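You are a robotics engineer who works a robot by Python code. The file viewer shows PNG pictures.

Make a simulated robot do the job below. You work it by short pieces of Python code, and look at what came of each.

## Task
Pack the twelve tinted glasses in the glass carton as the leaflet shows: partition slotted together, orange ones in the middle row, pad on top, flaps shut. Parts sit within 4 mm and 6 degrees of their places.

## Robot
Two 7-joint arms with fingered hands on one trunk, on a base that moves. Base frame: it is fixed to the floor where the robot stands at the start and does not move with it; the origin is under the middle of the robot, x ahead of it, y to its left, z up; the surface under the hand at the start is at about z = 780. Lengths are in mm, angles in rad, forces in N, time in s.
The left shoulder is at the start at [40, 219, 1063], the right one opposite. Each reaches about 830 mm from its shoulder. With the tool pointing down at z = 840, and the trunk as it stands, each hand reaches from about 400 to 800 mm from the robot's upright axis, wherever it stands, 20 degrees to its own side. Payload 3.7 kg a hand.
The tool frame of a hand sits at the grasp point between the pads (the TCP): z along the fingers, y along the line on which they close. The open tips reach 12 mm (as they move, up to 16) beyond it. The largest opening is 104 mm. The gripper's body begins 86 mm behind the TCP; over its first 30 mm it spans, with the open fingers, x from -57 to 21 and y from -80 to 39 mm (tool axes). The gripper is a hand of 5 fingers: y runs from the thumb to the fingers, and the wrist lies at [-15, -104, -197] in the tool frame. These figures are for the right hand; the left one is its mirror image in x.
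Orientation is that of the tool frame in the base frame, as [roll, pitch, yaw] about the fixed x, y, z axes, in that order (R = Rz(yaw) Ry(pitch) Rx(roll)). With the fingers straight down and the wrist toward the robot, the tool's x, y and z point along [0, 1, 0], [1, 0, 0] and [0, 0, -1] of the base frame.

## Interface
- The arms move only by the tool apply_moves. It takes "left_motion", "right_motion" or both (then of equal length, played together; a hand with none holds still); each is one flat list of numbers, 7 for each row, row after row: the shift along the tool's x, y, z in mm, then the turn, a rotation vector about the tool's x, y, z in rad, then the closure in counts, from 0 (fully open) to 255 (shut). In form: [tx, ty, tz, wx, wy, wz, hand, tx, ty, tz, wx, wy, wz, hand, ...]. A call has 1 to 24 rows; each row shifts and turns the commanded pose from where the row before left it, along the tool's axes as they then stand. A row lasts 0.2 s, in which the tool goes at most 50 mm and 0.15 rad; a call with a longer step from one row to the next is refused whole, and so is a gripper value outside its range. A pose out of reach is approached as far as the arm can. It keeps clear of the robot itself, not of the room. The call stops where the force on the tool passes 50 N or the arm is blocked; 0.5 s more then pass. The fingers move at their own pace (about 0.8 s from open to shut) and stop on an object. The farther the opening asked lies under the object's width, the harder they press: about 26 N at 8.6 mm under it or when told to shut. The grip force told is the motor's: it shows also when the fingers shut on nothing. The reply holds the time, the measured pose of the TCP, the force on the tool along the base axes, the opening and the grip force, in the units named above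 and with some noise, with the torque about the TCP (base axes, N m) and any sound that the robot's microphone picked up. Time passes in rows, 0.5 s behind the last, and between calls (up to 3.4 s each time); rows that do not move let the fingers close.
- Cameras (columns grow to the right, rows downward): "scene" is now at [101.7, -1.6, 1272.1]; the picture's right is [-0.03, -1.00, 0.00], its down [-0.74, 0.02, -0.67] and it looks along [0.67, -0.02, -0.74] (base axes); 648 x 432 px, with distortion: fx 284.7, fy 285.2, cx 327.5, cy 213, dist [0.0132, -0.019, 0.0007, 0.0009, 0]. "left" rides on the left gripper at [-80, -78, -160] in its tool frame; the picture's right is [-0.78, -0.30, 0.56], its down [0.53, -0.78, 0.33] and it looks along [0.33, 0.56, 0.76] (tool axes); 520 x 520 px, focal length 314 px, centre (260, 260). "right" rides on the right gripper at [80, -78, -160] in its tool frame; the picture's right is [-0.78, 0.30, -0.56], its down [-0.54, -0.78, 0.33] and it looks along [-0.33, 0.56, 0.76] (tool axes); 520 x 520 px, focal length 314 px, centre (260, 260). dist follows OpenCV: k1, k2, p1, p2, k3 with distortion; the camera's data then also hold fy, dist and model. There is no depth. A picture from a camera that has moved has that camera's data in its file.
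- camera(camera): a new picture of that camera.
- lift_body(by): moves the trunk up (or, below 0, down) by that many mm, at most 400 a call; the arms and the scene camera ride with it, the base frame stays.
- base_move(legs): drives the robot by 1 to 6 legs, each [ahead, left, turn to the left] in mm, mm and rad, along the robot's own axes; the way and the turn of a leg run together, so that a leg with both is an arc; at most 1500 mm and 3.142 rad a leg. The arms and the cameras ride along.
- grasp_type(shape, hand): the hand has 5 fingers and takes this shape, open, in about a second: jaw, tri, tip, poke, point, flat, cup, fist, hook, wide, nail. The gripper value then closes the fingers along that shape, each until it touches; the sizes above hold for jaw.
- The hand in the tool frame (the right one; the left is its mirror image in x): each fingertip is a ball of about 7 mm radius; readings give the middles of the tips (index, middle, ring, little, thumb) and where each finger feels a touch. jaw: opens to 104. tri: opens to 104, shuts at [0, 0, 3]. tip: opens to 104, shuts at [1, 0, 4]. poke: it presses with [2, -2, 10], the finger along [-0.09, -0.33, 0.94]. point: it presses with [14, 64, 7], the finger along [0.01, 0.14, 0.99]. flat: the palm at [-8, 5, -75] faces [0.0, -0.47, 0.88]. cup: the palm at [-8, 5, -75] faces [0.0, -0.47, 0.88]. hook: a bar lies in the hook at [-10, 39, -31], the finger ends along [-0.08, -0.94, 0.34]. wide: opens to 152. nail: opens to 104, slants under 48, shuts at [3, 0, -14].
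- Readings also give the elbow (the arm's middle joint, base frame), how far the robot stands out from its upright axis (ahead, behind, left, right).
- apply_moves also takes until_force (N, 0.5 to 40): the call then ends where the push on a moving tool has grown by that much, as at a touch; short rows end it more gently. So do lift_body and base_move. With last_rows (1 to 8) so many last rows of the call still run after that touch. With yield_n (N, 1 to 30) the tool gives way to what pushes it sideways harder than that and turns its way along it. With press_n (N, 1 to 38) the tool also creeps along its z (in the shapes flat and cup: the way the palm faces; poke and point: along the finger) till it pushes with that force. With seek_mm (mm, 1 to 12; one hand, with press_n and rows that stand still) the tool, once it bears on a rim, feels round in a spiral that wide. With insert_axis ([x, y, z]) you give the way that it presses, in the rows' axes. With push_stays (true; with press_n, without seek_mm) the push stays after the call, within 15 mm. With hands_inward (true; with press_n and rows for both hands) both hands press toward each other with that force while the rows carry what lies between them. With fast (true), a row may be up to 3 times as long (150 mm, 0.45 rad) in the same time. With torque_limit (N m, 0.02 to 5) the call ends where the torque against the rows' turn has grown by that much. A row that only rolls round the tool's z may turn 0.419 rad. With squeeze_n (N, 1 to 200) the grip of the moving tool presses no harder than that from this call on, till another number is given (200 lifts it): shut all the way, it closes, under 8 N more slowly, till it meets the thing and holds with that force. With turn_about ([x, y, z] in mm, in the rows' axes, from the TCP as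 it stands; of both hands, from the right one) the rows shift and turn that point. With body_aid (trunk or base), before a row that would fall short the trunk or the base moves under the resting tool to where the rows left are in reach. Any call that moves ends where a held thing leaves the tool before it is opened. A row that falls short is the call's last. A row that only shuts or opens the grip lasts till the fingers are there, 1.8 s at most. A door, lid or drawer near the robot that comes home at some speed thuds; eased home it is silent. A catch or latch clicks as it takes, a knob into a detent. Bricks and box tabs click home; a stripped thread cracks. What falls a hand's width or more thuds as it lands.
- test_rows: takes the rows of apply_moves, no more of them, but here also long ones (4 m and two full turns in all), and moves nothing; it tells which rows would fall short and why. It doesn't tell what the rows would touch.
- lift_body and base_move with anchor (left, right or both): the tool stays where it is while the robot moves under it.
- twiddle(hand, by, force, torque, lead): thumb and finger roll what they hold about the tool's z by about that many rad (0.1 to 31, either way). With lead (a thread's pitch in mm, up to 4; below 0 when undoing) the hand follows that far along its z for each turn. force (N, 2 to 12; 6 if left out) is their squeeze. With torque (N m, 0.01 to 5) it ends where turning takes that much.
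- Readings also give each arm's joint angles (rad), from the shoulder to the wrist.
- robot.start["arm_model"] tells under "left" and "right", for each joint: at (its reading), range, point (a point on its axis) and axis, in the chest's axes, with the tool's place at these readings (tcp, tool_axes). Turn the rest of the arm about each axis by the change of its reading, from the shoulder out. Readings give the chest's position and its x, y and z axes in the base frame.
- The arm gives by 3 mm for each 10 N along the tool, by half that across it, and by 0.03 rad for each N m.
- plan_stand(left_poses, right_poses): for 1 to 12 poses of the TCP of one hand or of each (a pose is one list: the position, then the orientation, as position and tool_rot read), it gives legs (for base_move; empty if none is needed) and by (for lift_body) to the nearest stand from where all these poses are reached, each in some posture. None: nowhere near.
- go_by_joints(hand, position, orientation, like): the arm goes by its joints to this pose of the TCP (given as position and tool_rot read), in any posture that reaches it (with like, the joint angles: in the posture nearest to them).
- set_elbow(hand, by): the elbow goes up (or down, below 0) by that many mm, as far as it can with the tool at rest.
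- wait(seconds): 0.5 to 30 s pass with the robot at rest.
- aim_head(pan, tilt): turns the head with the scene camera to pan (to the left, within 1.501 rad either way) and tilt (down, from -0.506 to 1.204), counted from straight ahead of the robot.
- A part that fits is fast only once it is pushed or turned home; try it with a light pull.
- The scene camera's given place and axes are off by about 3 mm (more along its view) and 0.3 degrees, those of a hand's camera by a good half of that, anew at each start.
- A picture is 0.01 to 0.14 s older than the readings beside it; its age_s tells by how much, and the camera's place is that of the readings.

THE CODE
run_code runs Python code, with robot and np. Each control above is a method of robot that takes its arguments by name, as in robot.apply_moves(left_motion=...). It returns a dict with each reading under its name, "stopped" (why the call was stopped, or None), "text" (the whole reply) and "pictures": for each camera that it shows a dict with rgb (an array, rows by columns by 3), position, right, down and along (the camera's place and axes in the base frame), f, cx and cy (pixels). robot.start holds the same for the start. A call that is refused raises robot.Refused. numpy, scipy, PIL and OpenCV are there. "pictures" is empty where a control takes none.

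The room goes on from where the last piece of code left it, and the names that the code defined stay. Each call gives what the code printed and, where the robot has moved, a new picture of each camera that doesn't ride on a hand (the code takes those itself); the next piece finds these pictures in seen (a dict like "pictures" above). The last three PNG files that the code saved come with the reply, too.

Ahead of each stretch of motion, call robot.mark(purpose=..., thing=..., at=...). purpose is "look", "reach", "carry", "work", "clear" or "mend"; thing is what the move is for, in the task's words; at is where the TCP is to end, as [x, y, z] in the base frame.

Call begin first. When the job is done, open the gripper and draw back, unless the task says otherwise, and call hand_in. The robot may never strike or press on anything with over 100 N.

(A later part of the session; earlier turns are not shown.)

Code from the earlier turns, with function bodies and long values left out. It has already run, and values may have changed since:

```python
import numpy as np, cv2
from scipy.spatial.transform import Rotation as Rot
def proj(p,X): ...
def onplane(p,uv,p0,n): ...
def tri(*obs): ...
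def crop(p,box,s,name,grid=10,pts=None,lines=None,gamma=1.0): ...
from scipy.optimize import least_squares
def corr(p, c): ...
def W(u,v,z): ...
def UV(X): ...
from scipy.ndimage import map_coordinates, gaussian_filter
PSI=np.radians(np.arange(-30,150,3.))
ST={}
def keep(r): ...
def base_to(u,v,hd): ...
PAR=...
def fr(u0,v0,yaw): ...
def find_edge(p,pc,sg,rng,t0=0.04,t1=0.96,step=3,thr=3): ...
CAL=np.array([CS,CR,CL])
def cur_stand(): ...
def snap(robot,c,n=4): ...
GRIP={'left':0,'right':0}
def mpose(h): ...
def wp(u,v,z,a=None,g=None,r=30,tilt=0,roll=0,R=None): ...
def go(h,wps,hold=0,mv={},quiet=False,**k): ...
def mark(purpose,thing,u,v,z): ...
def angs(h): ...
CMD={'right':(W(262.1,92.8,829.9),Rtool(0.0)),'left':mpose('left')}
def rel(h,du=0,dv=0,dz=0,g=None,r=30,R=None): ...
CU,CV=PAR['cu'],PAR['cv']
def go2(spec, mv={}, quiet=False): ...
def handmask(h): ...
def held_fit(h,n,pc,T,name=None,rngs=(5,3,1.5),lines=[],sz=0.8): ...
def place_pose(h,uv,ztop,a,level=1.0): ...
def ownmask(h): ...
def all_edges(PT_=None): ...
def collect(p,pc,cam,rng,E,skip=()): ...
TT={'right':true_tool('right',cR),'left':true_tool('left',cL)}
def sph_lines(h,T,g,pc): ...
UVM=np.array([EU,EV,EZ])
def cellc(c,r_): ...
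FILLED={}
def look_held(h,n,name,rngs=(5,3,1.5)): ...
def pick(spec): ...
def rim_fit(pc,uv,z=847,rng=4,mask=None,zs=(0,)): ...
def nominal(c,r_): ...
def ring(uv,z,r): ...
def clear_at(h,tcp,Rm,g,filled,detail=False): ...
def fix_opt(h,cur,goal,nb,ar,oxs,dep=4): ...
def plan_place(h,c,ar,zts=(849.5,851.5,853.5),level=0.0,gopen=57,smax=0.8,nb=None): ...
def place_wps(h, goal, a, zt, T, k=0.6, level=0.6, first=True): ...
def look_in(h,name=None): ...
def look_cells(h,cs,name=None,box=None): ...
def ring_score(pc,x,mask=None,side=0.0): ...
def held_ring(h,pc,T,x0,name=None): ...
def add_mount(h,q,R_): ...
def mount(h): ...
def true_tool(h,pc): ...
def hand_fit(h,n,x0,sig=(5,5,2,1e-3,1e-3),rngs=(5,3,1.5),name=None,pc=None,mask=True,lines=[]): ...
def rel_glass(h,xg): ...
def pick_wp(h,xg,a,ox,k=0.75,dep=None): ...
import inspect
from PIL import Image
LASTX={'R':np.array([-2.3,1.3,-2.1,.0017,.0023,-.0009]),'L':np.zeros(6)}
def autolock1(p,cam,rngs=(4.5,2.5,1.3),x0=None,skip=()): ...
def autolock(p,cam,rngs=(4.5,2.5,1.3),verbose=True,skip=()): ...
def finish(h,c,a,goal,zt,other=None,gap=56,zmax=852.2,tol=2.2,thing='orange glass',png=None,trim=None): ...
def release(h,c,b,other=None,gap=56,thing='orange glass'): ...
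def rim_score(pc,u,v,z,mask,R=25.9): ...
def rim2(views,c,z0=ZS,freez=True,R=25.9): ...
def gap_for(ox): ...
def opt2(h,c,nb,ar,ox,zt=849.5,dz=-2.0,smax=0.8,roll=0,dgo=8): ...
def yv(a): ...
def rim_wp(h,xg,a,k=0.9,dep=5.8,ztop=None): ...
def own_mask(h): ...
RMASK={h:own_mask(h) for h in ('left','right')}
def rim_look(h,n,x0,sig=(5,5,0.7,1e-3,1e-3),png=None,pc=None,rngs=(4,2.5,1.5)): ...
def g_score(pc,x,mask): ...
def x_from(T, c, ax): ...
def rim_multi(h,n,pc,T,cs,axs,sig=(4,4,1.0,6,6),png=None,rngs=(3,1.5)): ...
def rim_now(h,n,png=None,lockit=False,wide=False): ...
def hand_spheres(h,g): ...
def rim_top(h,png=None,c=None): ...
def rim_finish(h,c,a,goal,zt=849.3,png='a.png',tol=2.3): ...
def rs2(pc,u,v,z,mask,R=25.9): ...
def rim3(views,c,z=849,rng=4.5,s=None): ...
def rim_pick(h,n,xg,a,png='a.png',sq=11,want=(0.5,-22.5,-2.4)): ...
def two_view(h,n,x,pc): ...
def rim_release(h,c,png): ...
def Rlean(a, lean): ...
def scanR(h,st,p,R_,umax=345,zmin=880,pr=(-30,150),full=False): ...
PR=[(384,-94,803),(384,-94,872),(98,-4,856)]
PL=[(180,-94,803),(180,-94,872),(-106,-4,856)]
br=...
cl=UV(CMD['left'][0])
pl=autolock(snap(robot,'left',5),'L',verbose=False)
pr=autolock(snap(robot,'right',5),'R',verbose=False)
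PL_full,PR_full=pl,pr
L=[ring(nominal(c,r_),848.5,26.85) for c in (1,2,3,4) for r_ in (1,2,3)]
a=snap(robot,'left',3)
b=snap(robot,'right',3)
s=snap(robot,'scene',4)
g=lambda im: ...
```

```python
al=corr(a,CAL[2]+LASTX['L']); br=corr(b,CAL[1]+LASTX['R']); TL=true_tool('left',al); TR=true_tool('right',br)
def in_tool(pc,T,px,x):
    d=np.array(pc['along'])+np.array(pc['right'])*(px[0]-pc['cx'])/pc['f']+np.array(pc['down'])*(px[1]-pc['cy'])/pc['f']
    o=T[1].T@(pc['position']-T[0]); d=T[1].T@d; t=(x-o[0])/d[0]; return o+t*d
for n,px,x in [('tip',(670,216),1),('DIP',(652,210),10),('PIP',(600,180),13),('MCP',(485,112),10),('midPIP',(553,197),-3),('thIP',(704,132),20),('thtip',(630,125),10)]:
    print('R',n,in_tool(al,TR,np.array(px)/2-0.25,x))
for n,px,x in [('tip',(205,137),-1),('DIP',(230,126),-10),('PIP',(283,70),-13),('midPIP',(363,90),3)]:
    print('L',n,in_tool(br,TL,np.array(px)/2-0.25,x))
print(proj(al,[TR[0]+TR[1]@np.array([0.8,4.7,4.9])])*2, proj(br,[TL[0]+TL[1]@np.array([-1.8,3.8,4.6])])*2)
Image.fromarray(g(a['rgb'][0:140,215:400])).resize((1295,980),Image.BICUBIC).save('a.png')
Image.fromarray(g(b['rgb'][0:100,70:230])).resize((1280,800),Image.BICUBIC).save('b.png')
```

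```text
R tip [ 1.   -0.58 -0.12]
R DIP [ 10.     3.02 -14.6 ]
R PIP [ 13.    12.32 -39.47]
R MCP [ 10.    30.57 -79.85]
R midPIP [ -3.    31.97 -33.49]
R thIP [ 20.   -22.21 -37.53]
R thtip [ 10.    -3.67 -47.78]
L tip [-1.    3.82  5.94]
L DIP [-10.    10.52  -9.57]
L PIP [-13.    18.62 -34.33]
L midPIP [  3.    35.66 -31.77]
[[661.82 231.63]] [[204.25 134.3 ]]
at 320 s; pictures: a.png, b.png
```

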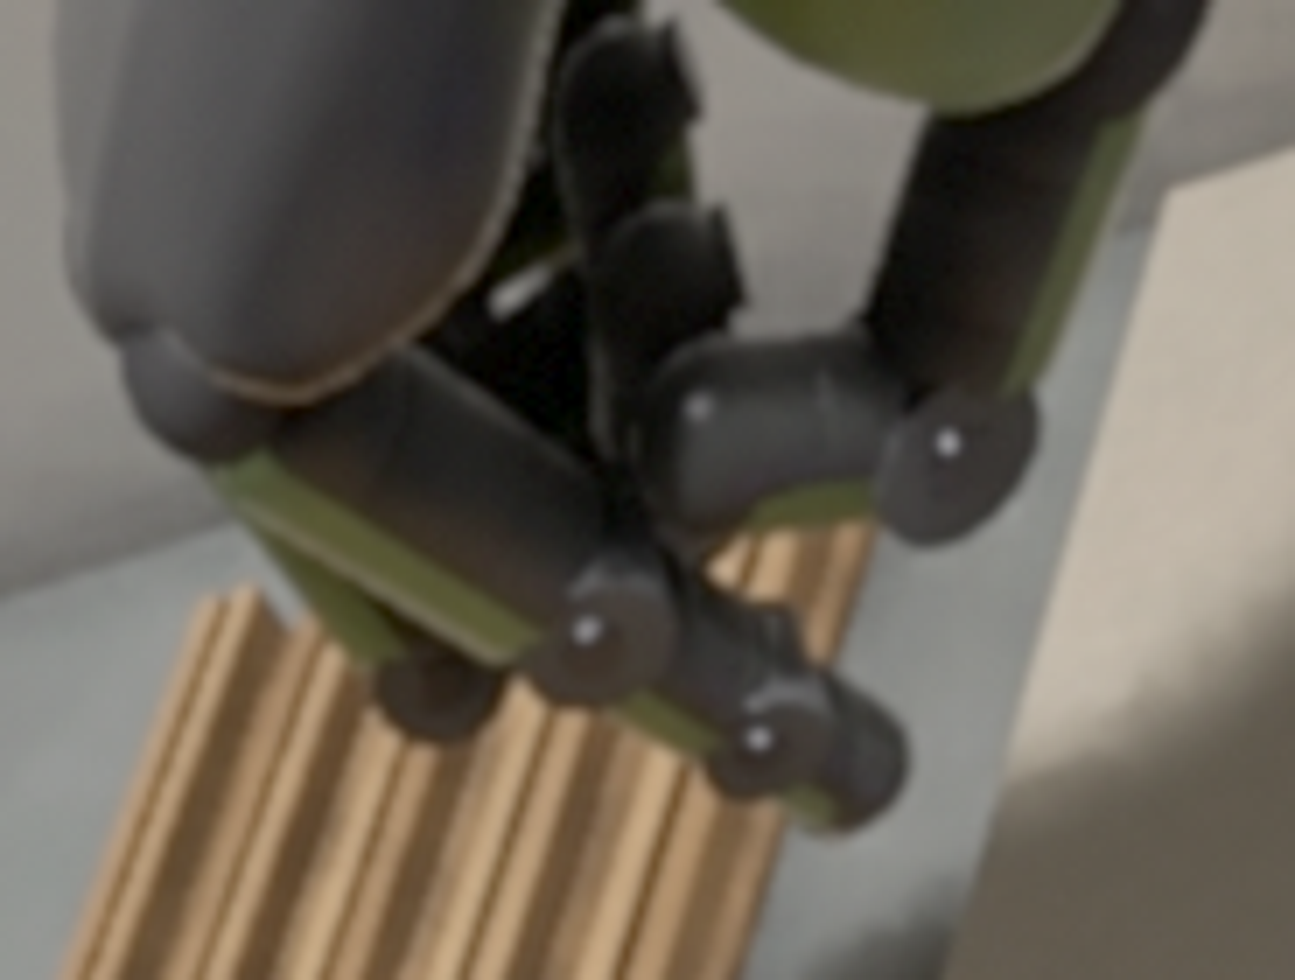

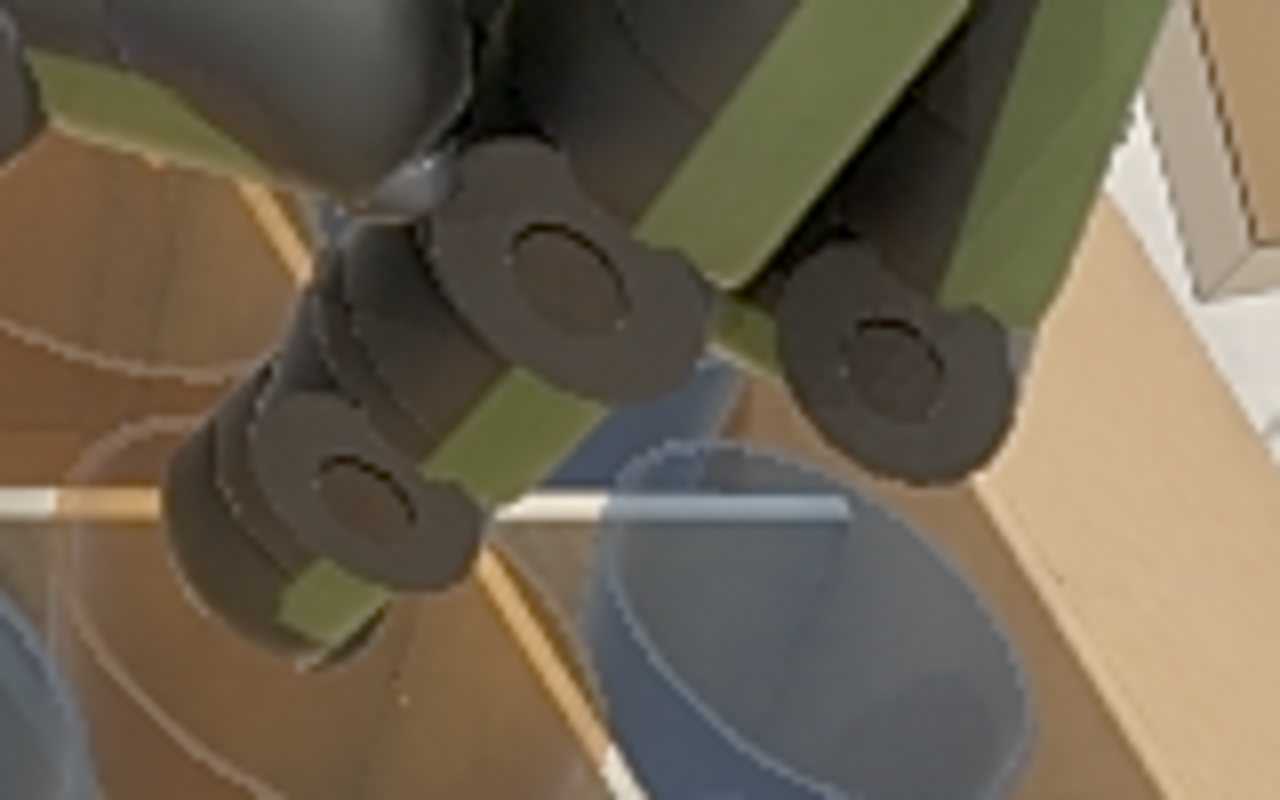

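```python
FD={'right':np.array([-0.09,-0.36,0.93]),'left':np.array([0.09,-0.36,0.93])}
TIP={'right':np.array([1.0,4.3,4.7]),'left':np.array([-1.4,4.0,4.7])}
for h,a_,l in [('right',0,20),('left',-55,10),('right',0,-50),('right',20,-55),('left',-20,55),('left',0,50)]: print(h,a_,l,UVM@Rlean(a_,l)@FD[h])
def arc(side,u,r=70,ths=(-20,30,90,150,172)):
    return [(u,CV+side*(91+r*np.cos(np.radians(t))),854+r*np.sin(np.radians(t))) for t in ths]
res=[]
for u in (-200,-170,-140,-110):
  for v in (-480,-510,-540):
    for hd in (-35,-28,-21):
      for dz in (30,90,150):
        st=(u,v,hd,dz)
        pl_=min(scanR('left',st,p,Rlean(-55,10)) for p in PL); pr_=min(scanR('right',st,p,Rlean(0,20),umax=325) for p in PR)
        if min(pl_,pr_)<0.25: continue
        fr_=max((min(scanR('right',st,p,Rlean(a_,l),umax=335) for p in arc(1,108)),a_,l) for a_,l in ((0,-48),(20,-52),(-20,-42)))
        fl_=max((min(scanR('left',st,p,Rlean(a_,l)) for p in arc(-1,-117)),a_,l) for a_,l in ((0,48),(-20,52),(-40,58)))
        res.append((round(min(pl_,pr_),2),st,round(pl_,2),round(pr_,2),np.round(fr_,2),np.round(fl_,2)))
res.sort(key=lambda a:-min(a[0],a[4][0]+0.1,a[5][0]+0.1))
for r_ in res[:25]: print(r_)
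```

```text
right 0 20 [ 0.4  -0.36 -0.84]
left -55 10 [-0.18 -0.13 -0.98]
right 0 -50 [-0.65 -0.36 -0.67]
right 20 -55 [-0.64 -0.31 -0.7 ]
left -20 55 [ 0.64 -0.31 -0.7 ]
left 0 50 [ 0.65 -0.36 -0.67]
(np.float64(0.45), (-140, -480, -21, 90), np.float64(0.45), np.float64(0.66), array([  0.23, -20.  , -42.  ]), array([  0.13, -40.  ,  58.  ]))
(np.float64(0.42), (-110, -480, -21, 90), np.float64(0.42), np.float64(0.55), array([  0.42, -20.  , -42.  ]), array([  0.13, -40.  ,  58.  ]))
(np.float64(0.41), (-170, -480, -21, 30), np.float64(0.41), np.float64(0.63), array([  0.39, -20.  , -42.  ]), array([ -0.04, -40.  ,  58.  ]))
(np.float64(0.39), (-140, -480, -21, 30), np.float64(0.39), np.float64(0.48), array([  0.53, -20.  , -42.  ]), array([ -0.04, -40.  ,  58.  ]))
(np.float64(0.36), (-110, -480, -21, 30), np.float64(0.36), np.float64(0.36), array([  0.55, -20.  , -42.  ]), array([ -0.04, -40.  ,  58.  ]))
(np.float64(0.27), (-200, -480, -35, 30), np.float64(0.27), np.float64(0.61), array([ -1,  20, -52]), array([-1,  0, 48]))
(np.float64(0.34), (-200, -480, -35, 90), np.float64(0.34), np.float64(0.6), array([ -1,  20, -52]), array([  0.07, -40.  ,  58.  ]))
(np.float64(0.44), (-200, -480, -35, 150), np.float64(0.44), np.float64(0.58), array([ -1,  20, -52]), array([  0.25, -40.  ,  58.  ]))
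(np.float64(0.37), (-200, -480, -28, 30), np.float64(0.37), np.float64(0.77), array([ -1,  20, -52]), array([ -0.07, -40.  ,  58.  ]))
(np.float64(0.43), (-200, -480, -28, 90), np.float64(0.43), np.float64(0.76), array([ -1,  20, -52]), array([  0.11, -40.  ,  58.  ]))
(np.float64(0.41), (-200, -480, -28, 150), np.float64(0.41), np.float64(0.74), array([ -1,  20, -52]), array([  0.3, -40. ,  58. ]))
(np.float64(0.31), (-200, -480, -21, 30), np.float64(0.31), np.float64(0.74), array([ -1,  20, -52]), array([ -0.01, -40.  ,  58.  ]))
(np.float64(0.29), (-200, -480, -21, 90), np.float64(0.29), np.float64(0.78), array([ -1,  20, -52]), array([  0.16, -40.  ,  58.  ]))
(np.float64(0.25), (-200, -480, -21, 150), np.float64(0.25), np.float64(0.82), array([ -1,  20, -52]), array([  0.35, -40.  ,  58.  ]))
(np.float64(0.38), (-200, -510, -35, 30), np.float64(0.38), np.float64(0.53), array([ -1,  20, -52]), array([ -0.06, -40.  ,  58.  ]))
(np.float64(0.44), (-200, -510, -35, 90), np.float64(0.44), np.float64(0.52), array([ -1,  20, -52]), array([  0.11, -40.  ,  58.  ]))
(np.float64(0.49), (-200, -510, -35, 150), np.float64(0.54), np.float64(0.49), array([ -1,  20, -52]), array([  0.31, -40.  ,  58.  ]))
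(np.float64(0.48), (-200, -510, -28, 30), np.float64(0.48), np.float64(0.7), array([ -1,  20, -52]), array([ -0.01, -40.  ,  58.  ]))
(np.float64(0.46), (-200, -510, -28, 90), np.float64(0.46), np.float64(0.69), array([ -1,  20, -52]), array([  0.16, -40.  ,  58.  ]))
(np.float64(0.41), (-200, -510, -28, 150), np.float64(0.41), np.float64(0.66), array([ -1,  20, -52]), array([  0.35, -40.  ,  58.  ]))
(np.float64(0.32), (-200, -510, -21, 30), np.float64(0.32), np.float64(0.79), array([ -1,  20, -52]), array([  0.06, -40.  ,  58.  ]))
(np.float64(0.29), (-200, -510, -21, 90), np.float64(0.29), np.float64(0.81), array([ -1,  20, -52]), array([  0.22, -40.  ,  58.  ]))
(np.float64(0.44), (-200, -540, -35, 30), np.float64(0.49), np.float64(0.44), array([ -1,  20, -52]), array([  0., -40.,  58.]))
(np.float64(0.42), (-200, -540, -35, 90), np.float64(0.54), np.float64(0.42), array([ -1,  20, -52]), array([  0.17, -40.  ,  58.  ]))
(np.float64(0.39), (-200, -540, -35, 150), np.float64(0.59), np.float64(0.39), array([ -1,  20, -52]), array([  0.36, -40.  ,  58.  ]))
at 320 s; pictures: none, as the robot has not moved
```

```python
def chk(c):
    o=[]
    for p_,h in ((PL_full,'left'),(PR_full,'right')):
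        s=np.array(FILLED[c],float); q=proj(p_,[W(s[0],s[1],848.5)])[0]
        o.append(rim3([(p_,RMASK[h])],c,z=848.5,rng=1.5,s=s) if q.min()>10 and q.max()<510 else None)
    return o
for c in sorted(FILLED,key=lambda c:(c[1],c[0])): print(c,'kept',np.array(FILLED[c])-nominal(*c),*chk(c))
pr=autolock(snap(robot,'right',5),'R',verbose=False); pl=autolock(snap(robot,'left',5),'L',verbose=False)
def pad_lines(cu=None,cv=None,yaw=None,z=None,rn=20):
    P=fr(PAR['pu'] if cu is None else cu,PAR['pv'] if cv is None else cv,PAR['py'] if yaw is None else yaw); z=PAR['pz'] if z is None else z; A,B=PAR['pa'],PAR['pb']
    t=np.linspace(-np.pi/2,np.pi/2,15)
    pts=[(-A,-B),(A,-B)]+[(A-rn*np.cos(s),rn*np.sin(s)) for s in t]+[(A,B),(-A,B)]+[(-A+rn*np.cos(s),-rn*np.sin(s)) for s in t]+[(-A,-B)]
    return [[P(x,y,z) for x,y in pts]]
crop(pr,(0,280,260,480),4.5,'b.png',lines=pad_lines(),gamma=0.7,grid=20)
crop(pl,(320,0,520,220),5,'a.png',lines=pad_lines(),gamma=0.7,grid=20)
```

```text
(1, 1) kept [-1.95 -0.18] [-1.95 -0.43  0.24] [-1.95 -0.43  0.22]
(2, 1) kept [ 1.38 -0.5 ] [3.62 1.75 0.  ] [ 0.88 -1.5   0.3 ]
(3, 1) kept [-0.5  -1.75] [1.75 0.5  0.  ] [-1.75 -2.25  0.45]
(4, 1) kept [-0.35 -2.1 ] [-0.85 -2.35  0.22] [-1.6  -2.35  0.4 ]
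(1, 2) kept [ 2.1 -1.8] [ 2.1  -1.05  0.36] [ 1.85 -1.8   0.21]
(2, 2) kept [-0.3 -2.4] [-0.05 -1.65  0.18] [-0.05 -1.4   0.47]
(3, 2) kept [-0.4 -2.4] [ 1.85 -1.65  0.14] [-0.4  -1.9   0.61]
(4, 2) kept [-0.2 -2. ] [ 0.55 -0.25  0.35] [ 0.3  -1.5   0.33]
(1, 3) kept [2.1 0.2] [ 1.6  -0.3   0.35] None
(2, 3) kept [1.75 0.25] [ 1.75 -0.25  0.41] [ 2.25 -0.25  0.64]
(3, 3) kept [ 2.  -0.5] [ 3.25 -0.75  0.38] [ 1.25 -0.5   0.58]
(4, 3) kept [ 0.  -0.9] [ 1.25 -3.15  0.25] [ 2.25 -2.9   0.37]
lock R [-3.5  1.7 -1.4] [ 2.5  4.6 -1.3] 16 scores [103, 103, 60, 98, 73, 85]
lock L [ 2.3  0.6 -1.7] [-2.8  1.6  0.1] 17 scores [93, 93, 75, 48, 56, 63]
at 320 s; pictures: b.png, a.png
```

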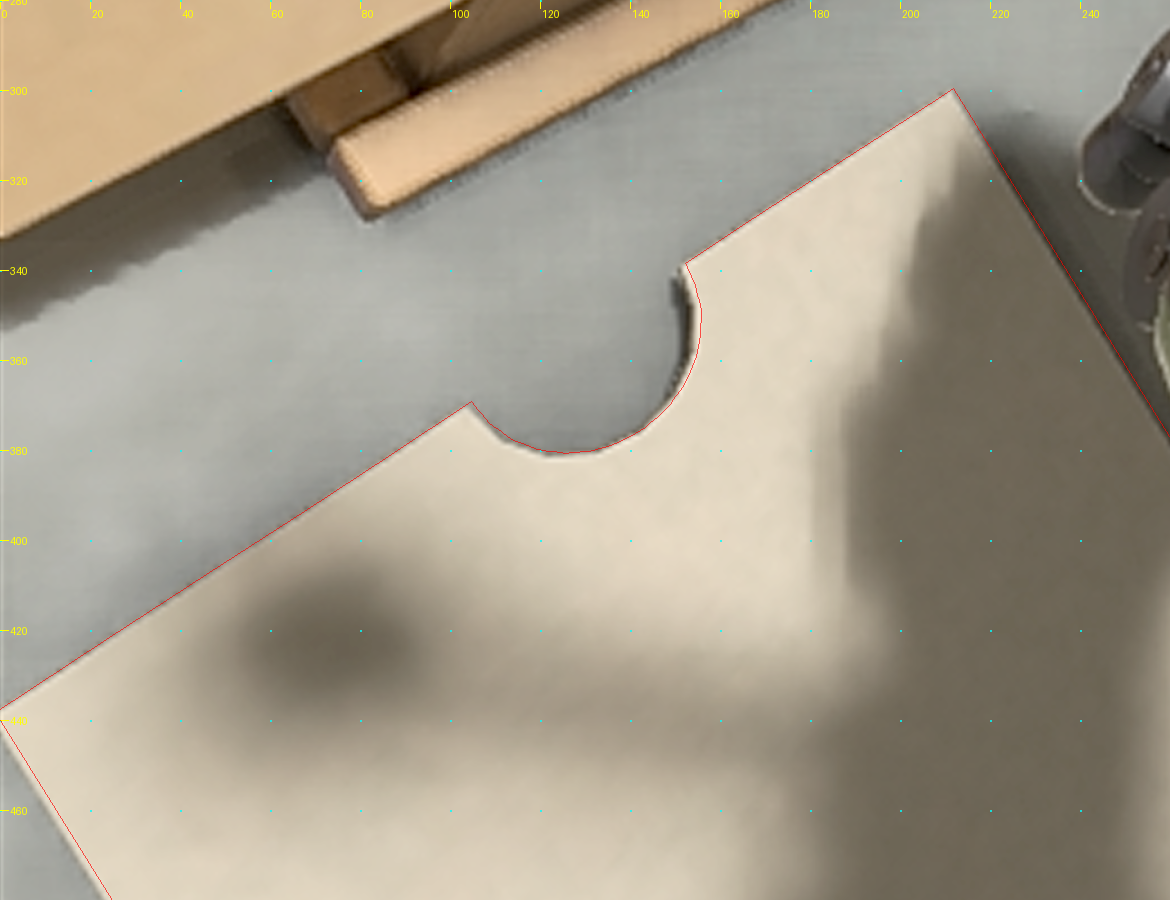

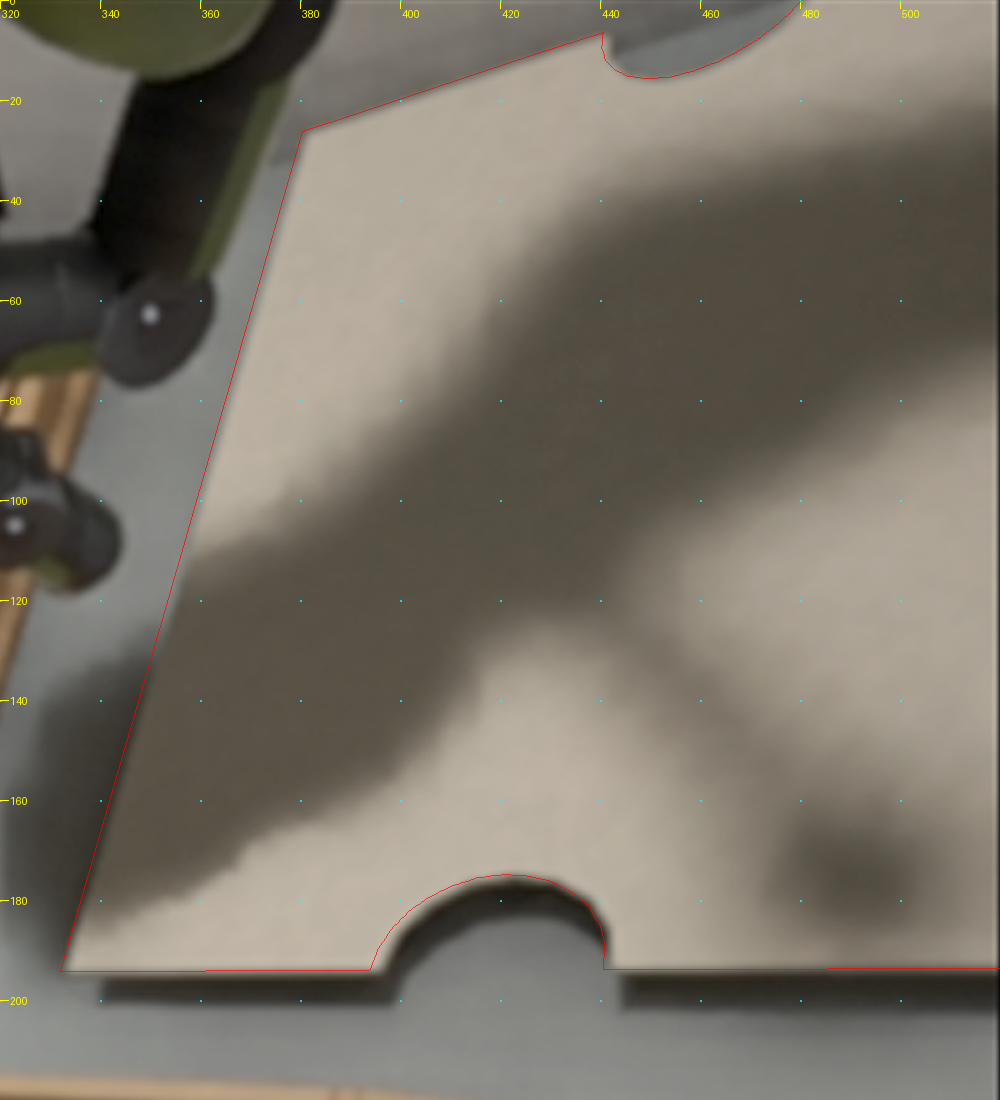

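```python
SD=(-130,-480,-21)
s0=cur_stand(); dth=np.radians(s0[2]-SD[2]); Rz=Rot.from_rotvec([0,0,dth]).as_matrix()
def pre(p,R_): return W(s0[0],s0[1],0)+Rz@(W(*p)-W(SD[0],SD[1],0)),Rz@R_
RR=Rlean(0,20); RL=Rlean(-55,10)
pR,R_R=pre((340,-98,897),RR); pL,R_L=pre((160,-98,905),RL); print(UV(pR),UV(pL))
mark('reach','pad',*UV(pR))
r=go2({'right':([dict(p=pR,R=R_R)],dict(vmax=16,wmax=0.08,acc=6)),'left':([dict(p=pL,R=R_L)],dict(vmax=12,wmax=0.06,acc=5))})
for k in ('right_elbow','right_position','left_position','left_elbow'):
    print(k,UV(W(SD[0],SD[1],0)+Rz.T@(np.array(ST[k])-W(s0[0],s0[1],0))))
print(base_to(*SD))
```

```text
[178.43 -36.81 897.  ] [  5.44 -86.54 905.  ]
rows 8
stopped:  | t 321.9
  right uv [180.27 -37.31 894.9 ] err [ 1.84 -0.5  -2.1 ] mrad [-0.39 -0.04  0.55] F [0.44 0.1  0.  ] gap 0.1 ff 0.0 elb [ 297. -394.  998.]
  left uv [  7.37 -87.54 902.7 ] err [ 1.93 -1.   -2.3 ] mrad [2.   0.65 3.9 ] F [ 0.44 -0.31 -0.4 ] gap 0.0 ff 0.0 elb [-391. -167. 1087.]
right_elbow [ 355.35 -473.76  998.3 ]
right_position [341.63 -98.99 894.9 ]
left_position [161.58 -99.49 902.7 ]
left_elbow [-242.78  -65.42 1086.9 ]
[[61.09275044556204, -24.778590814418756, -0.2798996938995747]]
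at 322 s; pictures: scene
```

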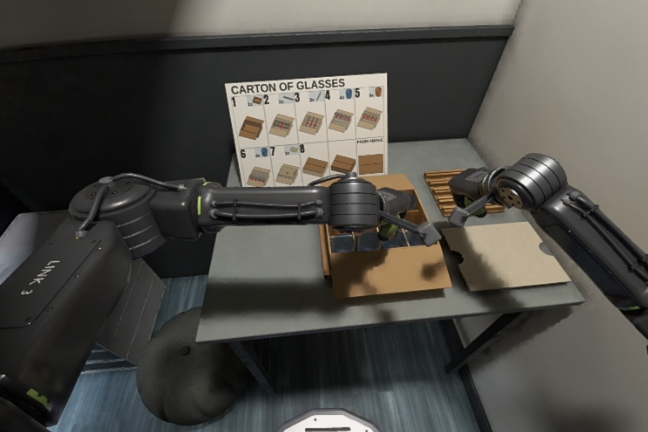

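```python
def show(h,st,p,R_,ps=(0,15,30,45,60,75)):
    q,el,m,mm=scanR(h,st,p,R_,full=True); D=np.degrees(PSI)
    print(h,p,' | '.join(f'{x}: {el[k].round().astype(int)} {m[k].min():.2f}j{m[k].argmin()+1}' for x in ps for k in [np.abs(D-x).argmin()]))
q,el,m,mm=scanR('right',cur_stand(),UV(CMD['right'][0]),CMD['right'][1],full=True); k=np.linalg.norm(el-UV(ST['right_elbow']),axis=1).argmin(); print('psi now',np.degrees(PSI[k]),el[k],q[k],ST['right_joint angles'])
for st in [(-130,-480,-21,90),(-160,-485,-22,90)]:
    print(st,min(scanR('left',st,p,RL) for p in PL))
    for p in [(340,-98,897),(388,-98,803),(384,-98,872),(98,-8,856)]: show('right',st,p,RR)
```

```text
psi now 57.00000000000001 [ 296.4  -391.01  991.38] [ 0.63  0.85 -0.55  1.93  0.61 -1.38  0.15] [0.623, 0.88, -0.559, 1.941, 0.625, -1.367, 0.168]
(-130, -480, -21, 90) 0.43830884626100053
right (340, -98, 897) 0: [ 177 -380  881] 0.31j6 | 15: [ 230 -411  889] 0.34j6 | 30: [ 281 -438  912] 0.41j6 | 45: [ 327 -459  950] 0.51j6 | 60: [ 363 -471  999] 0.58j4 | 75: [ 389 -476 1055] 0.58j4
right (388, -98, 803) 0: [ 174 -412  865] 0.51j2 | 15: [ 220 -444  872] 0.67j6 | 30: [ 266 -469  892] 0.73j6 | 45: [ 309 -486  924] 0.81j4 | 60: [ 346 -494  966] 0.81j4 | 75: [ 374 -492 1014] 0.81j4
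right (384, -98, 872) 0: [ 191 -387  882] 0.42j6 | 15: [ 239 -421  890] 0.46j6 | 30: [ 285 -450  912] 0.54j6 | 45: [ 327 -472  947] 0.64j6 | 60: [ 362 -486  993] 0.71j4 | 75: [ 387 -490 1046] 0.71j4
right (98, -8, 856) 0: [  71 -354  882] 0.18j2 | 15: [ 127 -346  889] 0.35j2 | 30: [ 179 -335  911] 0.35j6 | 45: [ 224 -321  944] 0.37j6 | 60: [ 257 -306  988] 0.42j6 | 75: [ 278 -291 1040] 0.51j6
(-160, -485, -22, 90) 0.4485380010383922
right (340, -98, 897) 0: [ 162 -381  891] 0.35j6 | 15: [ 212 -414  898] 0.39j6 | 30: [ 259 -443  921] 0.47j6 | 45: [ 301 -465  957] 0.57j6 | 60: [ 335 -479 1004] 0.68j4 | 75: [ 359 -485 1058] 0.68j4
right (388, -98, 803) 0: [ 161 -408  877] 0.54j2 | 15: [ 203 -440  883] 0.71j6 | 30: [ 245 -466  902] 0.78j6 | 45: [ 284 -485  932] 0.87j6 | 60: [ 318 -495  972] 0.93j4 | 75: [ 345 -495 1018] 0.93j4
right (384, -98, 872) 0: [ 177 -387  894] 0.46j6 | 15: [ 221 -421  901] 0.51j6 | 30: [ 263 -451  922] 0.59j6 | 45: [ 302 -474  955] 0.70j6 | 60: [ 334 -489  999] 0.82j6 | 75: [ 357 -494 1049] 0.82j4
right (98, -8, 856) 0: [  53 -357  885] 0.20j2 | 15: [ 109 -354  892] 0.37j2 | 30: [ 161 -347  913] 0.40j6 | 45: [ 205 -337  946] 0.42j6 | 60: [ 239 -325  990] 0.48j6 | 75: [ 260 -311 1041] 0.57j6
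at 322 s; pictures: none, as the robot has not moved
```

```python
SD=(-167,-485,-22); dth=np.radians(s0[2]-SD[2]); Rz=Rot.from_rotvec([0,0,dth]).as_matrix()
for k in ('right_elbow','right_position','left_position','left_elbow'):
    print(k,UV(W(SD[0],SD[1],0)+Rz.T@(np.array(ST[k])-W(s0[0],s0[1],0))))
legs=base_to(*SD); print(legs)
mark('reach','pad',311,-110,895)
r=keep(robot.base_move(legs=legs)); print(r['stopped'])
for h in CMD: CMD[h]=mpose(h)
print(cur_stand(),{h:(UV(CMD[h][0]),angs(h)) for h in CMD}, UV(ST['right_elbow']))
a=snap(robot,'left',3); b=snap(robot,'right',3)
Image.fromarray(g(a['rgb'])).resize((1040,1040),Image.BICUBIC).save('a.png')
Image.fromarray(g(b['rgb'])).resize((1040,1040),Image.BICUBIC).save('b.png')
```

```text
right_elbow [ 318.39 -487.23  998.3 ]
right_position [ 311.21 -112.28  894.9 ]
left_position [ 131.18 -109.64  902.7 ]
left_elbow [-272.52  -68.52 1086.9 ]
[[47.794546653553724, 10.688705772723324, -0.297352986419518]]
None
(np.float64(-170.34791090164165), np.float64(-486.37155473099614), np.float64(-21.406817572805362), np.float64(96.30000000000018)) {'right': (array([ 309.82, -115.41,  895.6 ]), array([ -0.91,  -0.08, -19.88])), 'left': (array([ 131.6 , -111.09,  902.9 ]), array([-55.37,  -8.24,  -5.61]))} [ 318.41 -491.72  997.5 ]
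at 324 s; pictures: scene, a.png, b.png
```

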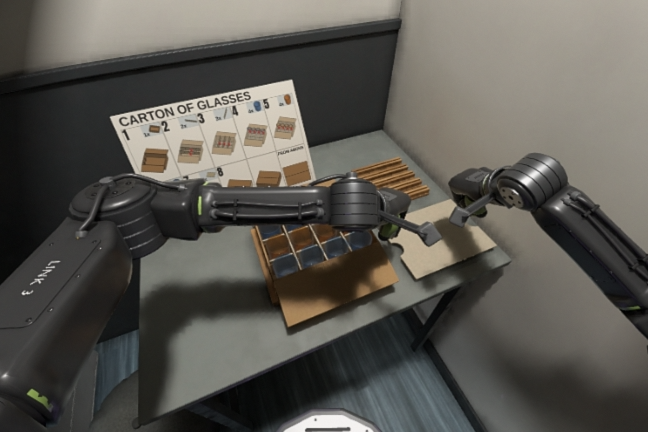

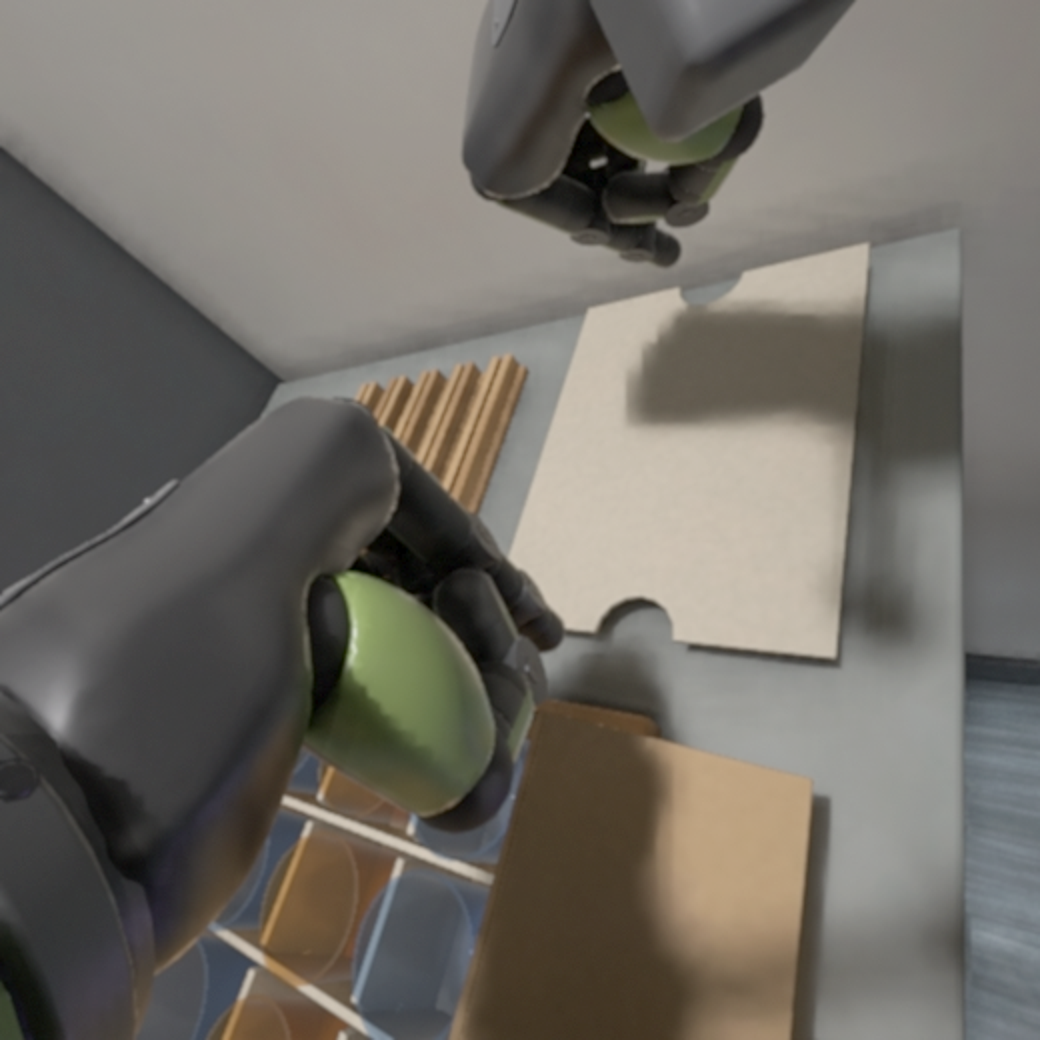

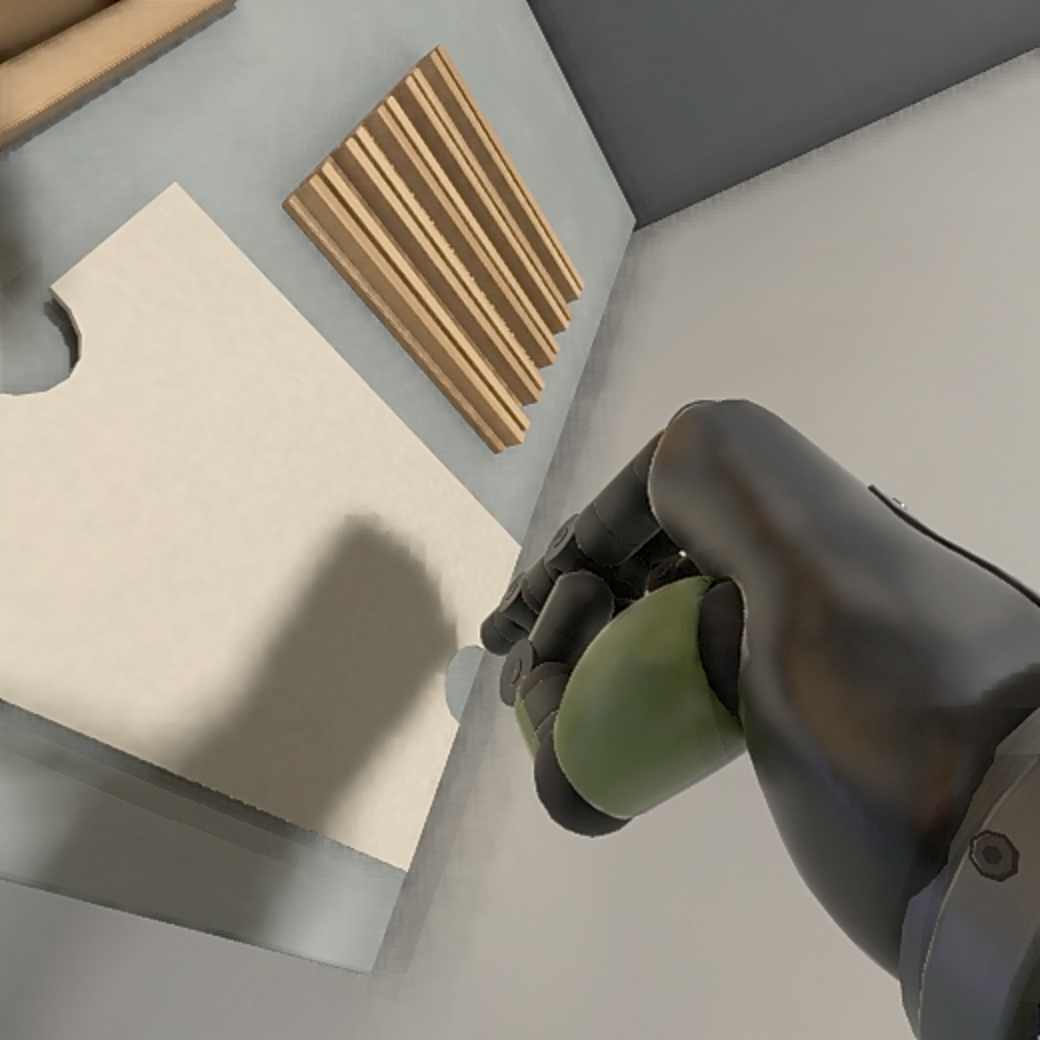

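```python
def pad_pose(x):
    # x: u,v,z of the top's middle, turns about u,v,z
    return W(*x[:3]),UVM.T@Rot.from_rotvec(x[3:6]).as_matrix()
PAD0=np.array([PAR['pu'],PAR['pv'],PAR['pz'],0,0,PAR['py']])
def pad_edges(x):
    c,R_=pad_pose(x); A,B=PAR['pa'],PAR['pb']; P=lambda a,b: c+R_@np.array([a,b,0.]); E={}
    E['pF']=(P(-A,B),P(A,B),P(0,0)); E['pN']=(P(-A,-B),P(A,-B),P(0,0))
    for s,n in ((-1,'pL'),(1,'pR')):
        E[n+'a']=(P(s*A,21),P(s*A,B),P(0,50)); E[n+'b']=(P(s*A,-21),P(s*A,-B),P(0,-50))
    return E
def edge_meas(p,pc,E,rng,mask):
    M=[]
    for k,sg in E.items():
        try: m=find_edge(p,pc,sg,rng,0.05,0.95,step=4,thr=2)
        except Exception: continue
        m=[a for a in m if (sg[0]+a[0]*(sg[1]-sg[0])-pc['position'])@pc['along']>40 and not (mask is not None and mask[int(a[1][1]),int(a[1][0])])]
        if len(m)>=3: M.append((k,)+tuple(np.array([a[j] for a in m]) for j in range(3)))
    return M
def edge_res(pc,E,M,f):
    r=[]; o={}; s=0
    for e,t,xy,N in M:
        d=((proj(pc,E[e][0]+t[:,None]*(E[e][1]-E[e][0]))-xy)*N).sum(1)
        r+=list(f*np.sign(d)*np.sqrt(np.log1p((d/f)**2))/0.25*min(1,np.sqrt(4/len(d)))); o[e]=(round(float(np.median(d)),1),len(d)); s+=np.exp(-(d/0.5)**2).sum()*min(1,np.sqrt(4/len(d)))
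    return r,o,s
import cv2
PMASK={}
for h in ('right','left'):
    m=np.zeros((520,520),np.uint8); P=np.array([(236,322),(240,305),(280,255),(335,200),(365,195),(520,290),(520,520),(450,520),(400,440),(370,385),(300,422),(265,410),(245,350)])
    if h=='left': P=np.c_[520-P[:,0],P[:,1]]
    cv2.fillPoly(m,[P.astype(np.int32)],1); PMASK[h]=m
def edgelock(p,h,E,rngs=(7,4,2,1.3),x0=None,v=True):
    cam=h[0].upper(); c=CAL['SRL'.index(cam)]; sig=np.array((2,2,2,.003,.003,.003)); B=[]
    for xs in (np.zeros(6),LASTX[cam]) if x0 is None else (x0,):
        x=np.array(xs,float)
        for rng in rngs:
            M=edge_meas(p,corr(p,c+x),E,rng,PMASK[h]); f=max(0.4,rng/4)
            x=least_squares(lambda x:np.r_[edge_res(corr(p,c+x),E,M,f)[0],x/sig],x,x_scale='jac').x
        r_,o,s=edge_res(corr(p,c+x),E,M,f); B.append((s,x,o))
    s,x,o=max(B,key=lambda a:a[0]); LASTX[cam]=x; pc=corr(p,c+x); TT[h]=true_tool(h,pc)
    if v: print('lock',cam,x[:3].round(1),(1000*x[3:]).round(1),o,[int(b[0]) for b in B])
    return pc
def tip_true(h): return UV(TT[h][0]+TT[h][1]@TIP[h])
def tip_cmd(h): return UV(CMD[h][0]+CMD[h][1]@TIP[h])
def padlook(pngs=True,E=None):
    out={}
    for h in ('right','left'):
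        pc=edgelock(snap(robot,h,3),h,pad_edges(PAD0) if E is None else E); out[h]=pc; print('  ',h,'tip true',tip_true(h),'cmd',tip_cmd(h))
        if pngs:
            T=TT[h]; cir=[T[0]+T[1]@TIP[h]+7*(np.cos(t)*np.array(pc['right'])+np.sin(t)*np.array(pc['down'])) for t in np.linspace(0,6.3,24)]
            crop(pc,(0,60,330,450) if h=='right' else (190,60,520,450),3,'b.png' if h=='right' else 'a.png',lines=pad_lines()+[cir],gamma=0.7,grid=40)
    return out
o=padlook()
```

```text
lock R [-1.1  1.  -1.7] [-4.  -1.1 -0.1] {'pF': (0.1, 56), 'pN': (0.0, 44), 'pLa': (-0.0, 18), 'pRa': (-0.0, 3), 'pRb': (0.0, 17)} [44, 44]
   right tip true [ 309.41 -112.08  889.92] cmd [ 310.54 -111.12  890.85]
lock L [ 0.3  1.3 -2.1] [0.6 2.9 0.6] {'pF': (0.0, 30), 'pN': (-0.0, 47), 'pLb': (-0.0, 18), 'pRa': (0.0, 10), 'pRb': (-0.0, 14)} [45, 45]
   left tip true [ 134.53 -111.87  897.59] cmd [ 136.45 -110.    898.98]
at 324 s; pictures: b.png, a.png
```

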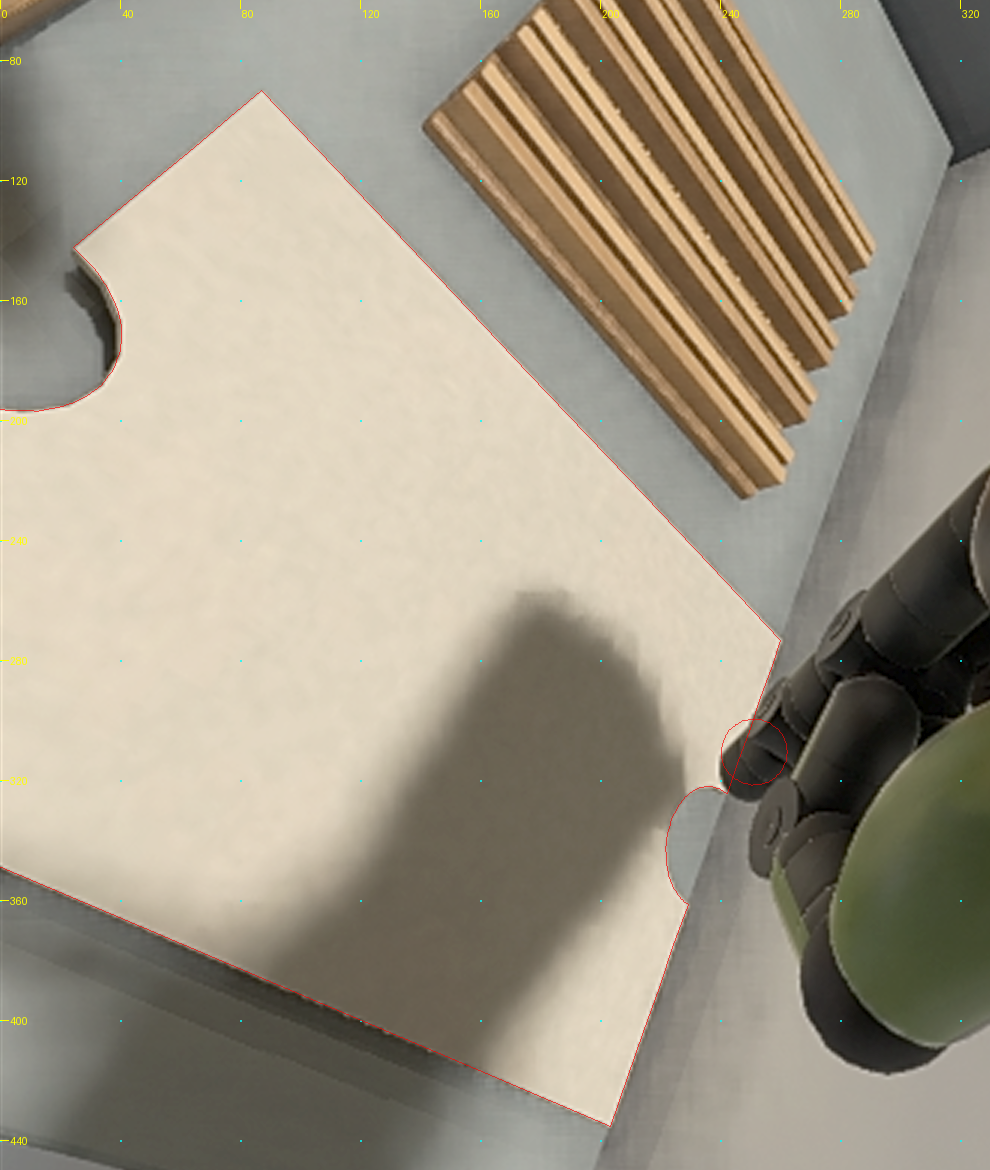

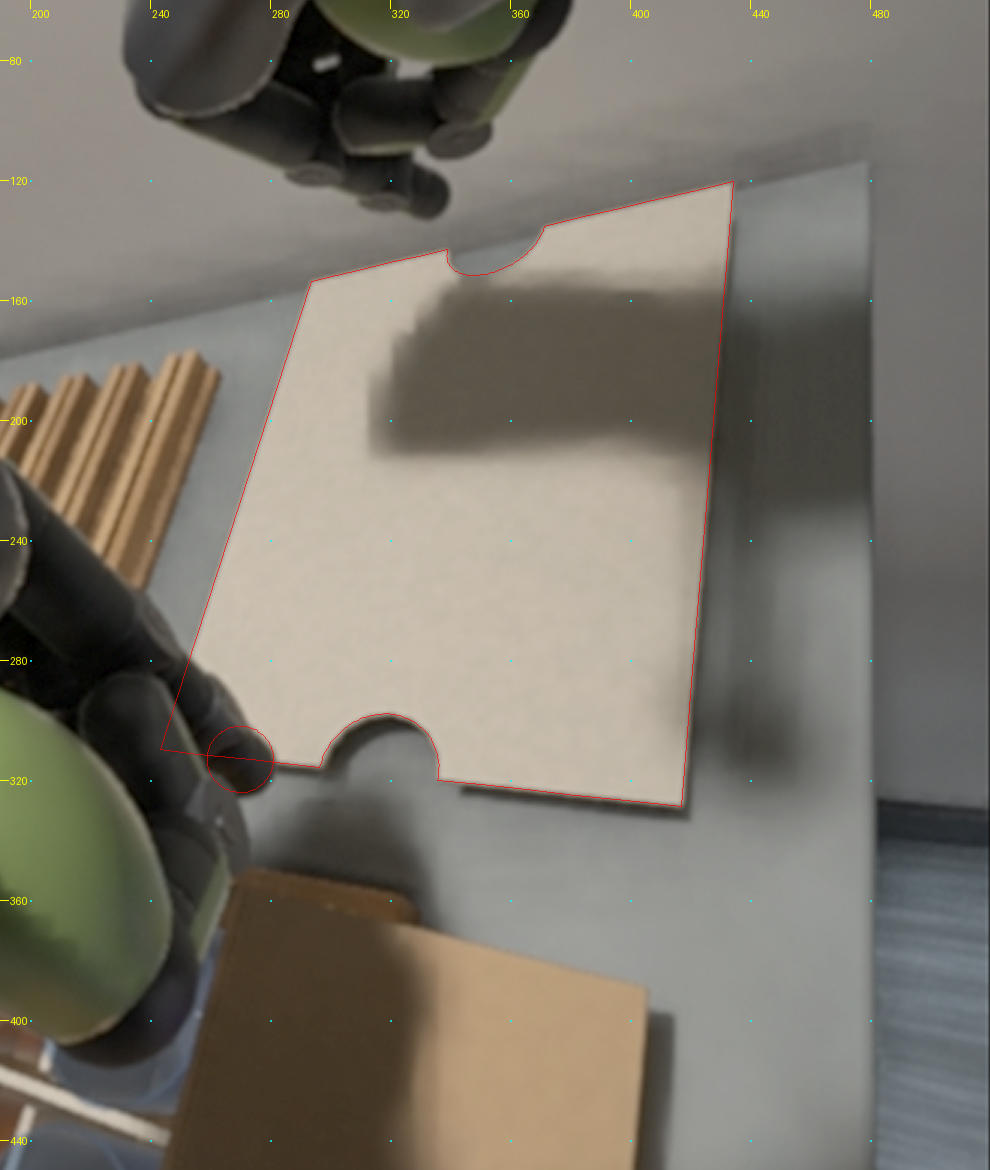

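```python
pr,pl=o['right'],o['left']
def circ_fit(pc,c0,r0,angs_,rng=3):
    G=pc['rgb'].astype(float).mean(2); P=[]
    for t in np.radians(angs_):
        n=np.array([np.cos(t),np.sin(t)]); ss=np.arange(r0-rng,r0+rng,0.1); xy=np.array(c0)+ss[:,None]*n
        v=np.gradient(map_coordinates(G,[xy[:,1],xy[:,0]],order=3)); P.append(xy[v.argmax()])
    P=np.array(P); x=least_squares(lambda x:np.linalg.norm(P-x[:2],axis=1)-x[2],np.r_[c0,r0],loss='soft_l1',f_scale=0.3).x; return x
cr_own=circ_fit(pr,(250,316),10,range(70,215,8)); cr_oth=circ_fit(pl,(332,124.5),7.5,range(-90,100,10)); cl_own=circ_fit(pl,(271,314.5),10,range(-40,110,8))
print(cr_own,cr_oth,cl_own)
def ray(pc,px):
    d=np.array(pc['along'])+np.array(pc['right'])*(px[0]-pc['cx'])/pc['f']+np.array(pc['down'])*(px[1]-pc['cy'])/pc['f']; return np.array(pc['position']),d/np.linalg.norm(d)
def tri2(rs):
    A=sum(np.eye(3)-np.outer(d,d) for o_,d in rs); b=sum((np.eye(3)-np.outer(d,d))@o_ for o_,d in rs); X=np.linalg.solve(A,b); return X,[np.linalg.norm(np.cross(X-o_,d)) for o_,d in rs]
X,e=tri2([ray(pr,cr_own),ray(pl,cr_oth)]); print(UV(X),e,'in tool',TT['right'][1].T@(X-TT['right'][0]),'radius',cr_own[2]*np.linalg.norm(X-pr['position'])/314,cr_oth[2]*np.linalg.norm(X-pl['position'])/314)
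for h,pc,c in (('right',pr,cr_own),('left',pl,cl_own)):
    o_,d=ray(pc,c); T=TT[h]; P0=T[0]+T[1]@TIP[h]; Xn=o_+d*((P0-o_)@d); print(h,T[1].T@(Xn-T[0]),ST[h+'_fingertips'][0], mount(h)[0])
```

```text
[250.23 316.32  10.79] [331.19 124.62   8.65] [271.13 314.99  10.53]
[ 305.33 -118.02  894.63] [np.float64(0.522385305870212), np.float64(0.5223853058702824)] in tool [ 3.13 -1.71 -1.09] radius 6.659543264498538 8.109206011534395
right [-0.05  1.04  5.78] [2.8, 0.5, 3.1] [  80.29  -79.96 -160.7 ]
left [-1.34  2.81  5.25] [-2.5, 0.2, 3.0] [ -80.27  -78.04 -160.43]
at 324 s; pictures: none, as the robot has not moved
```

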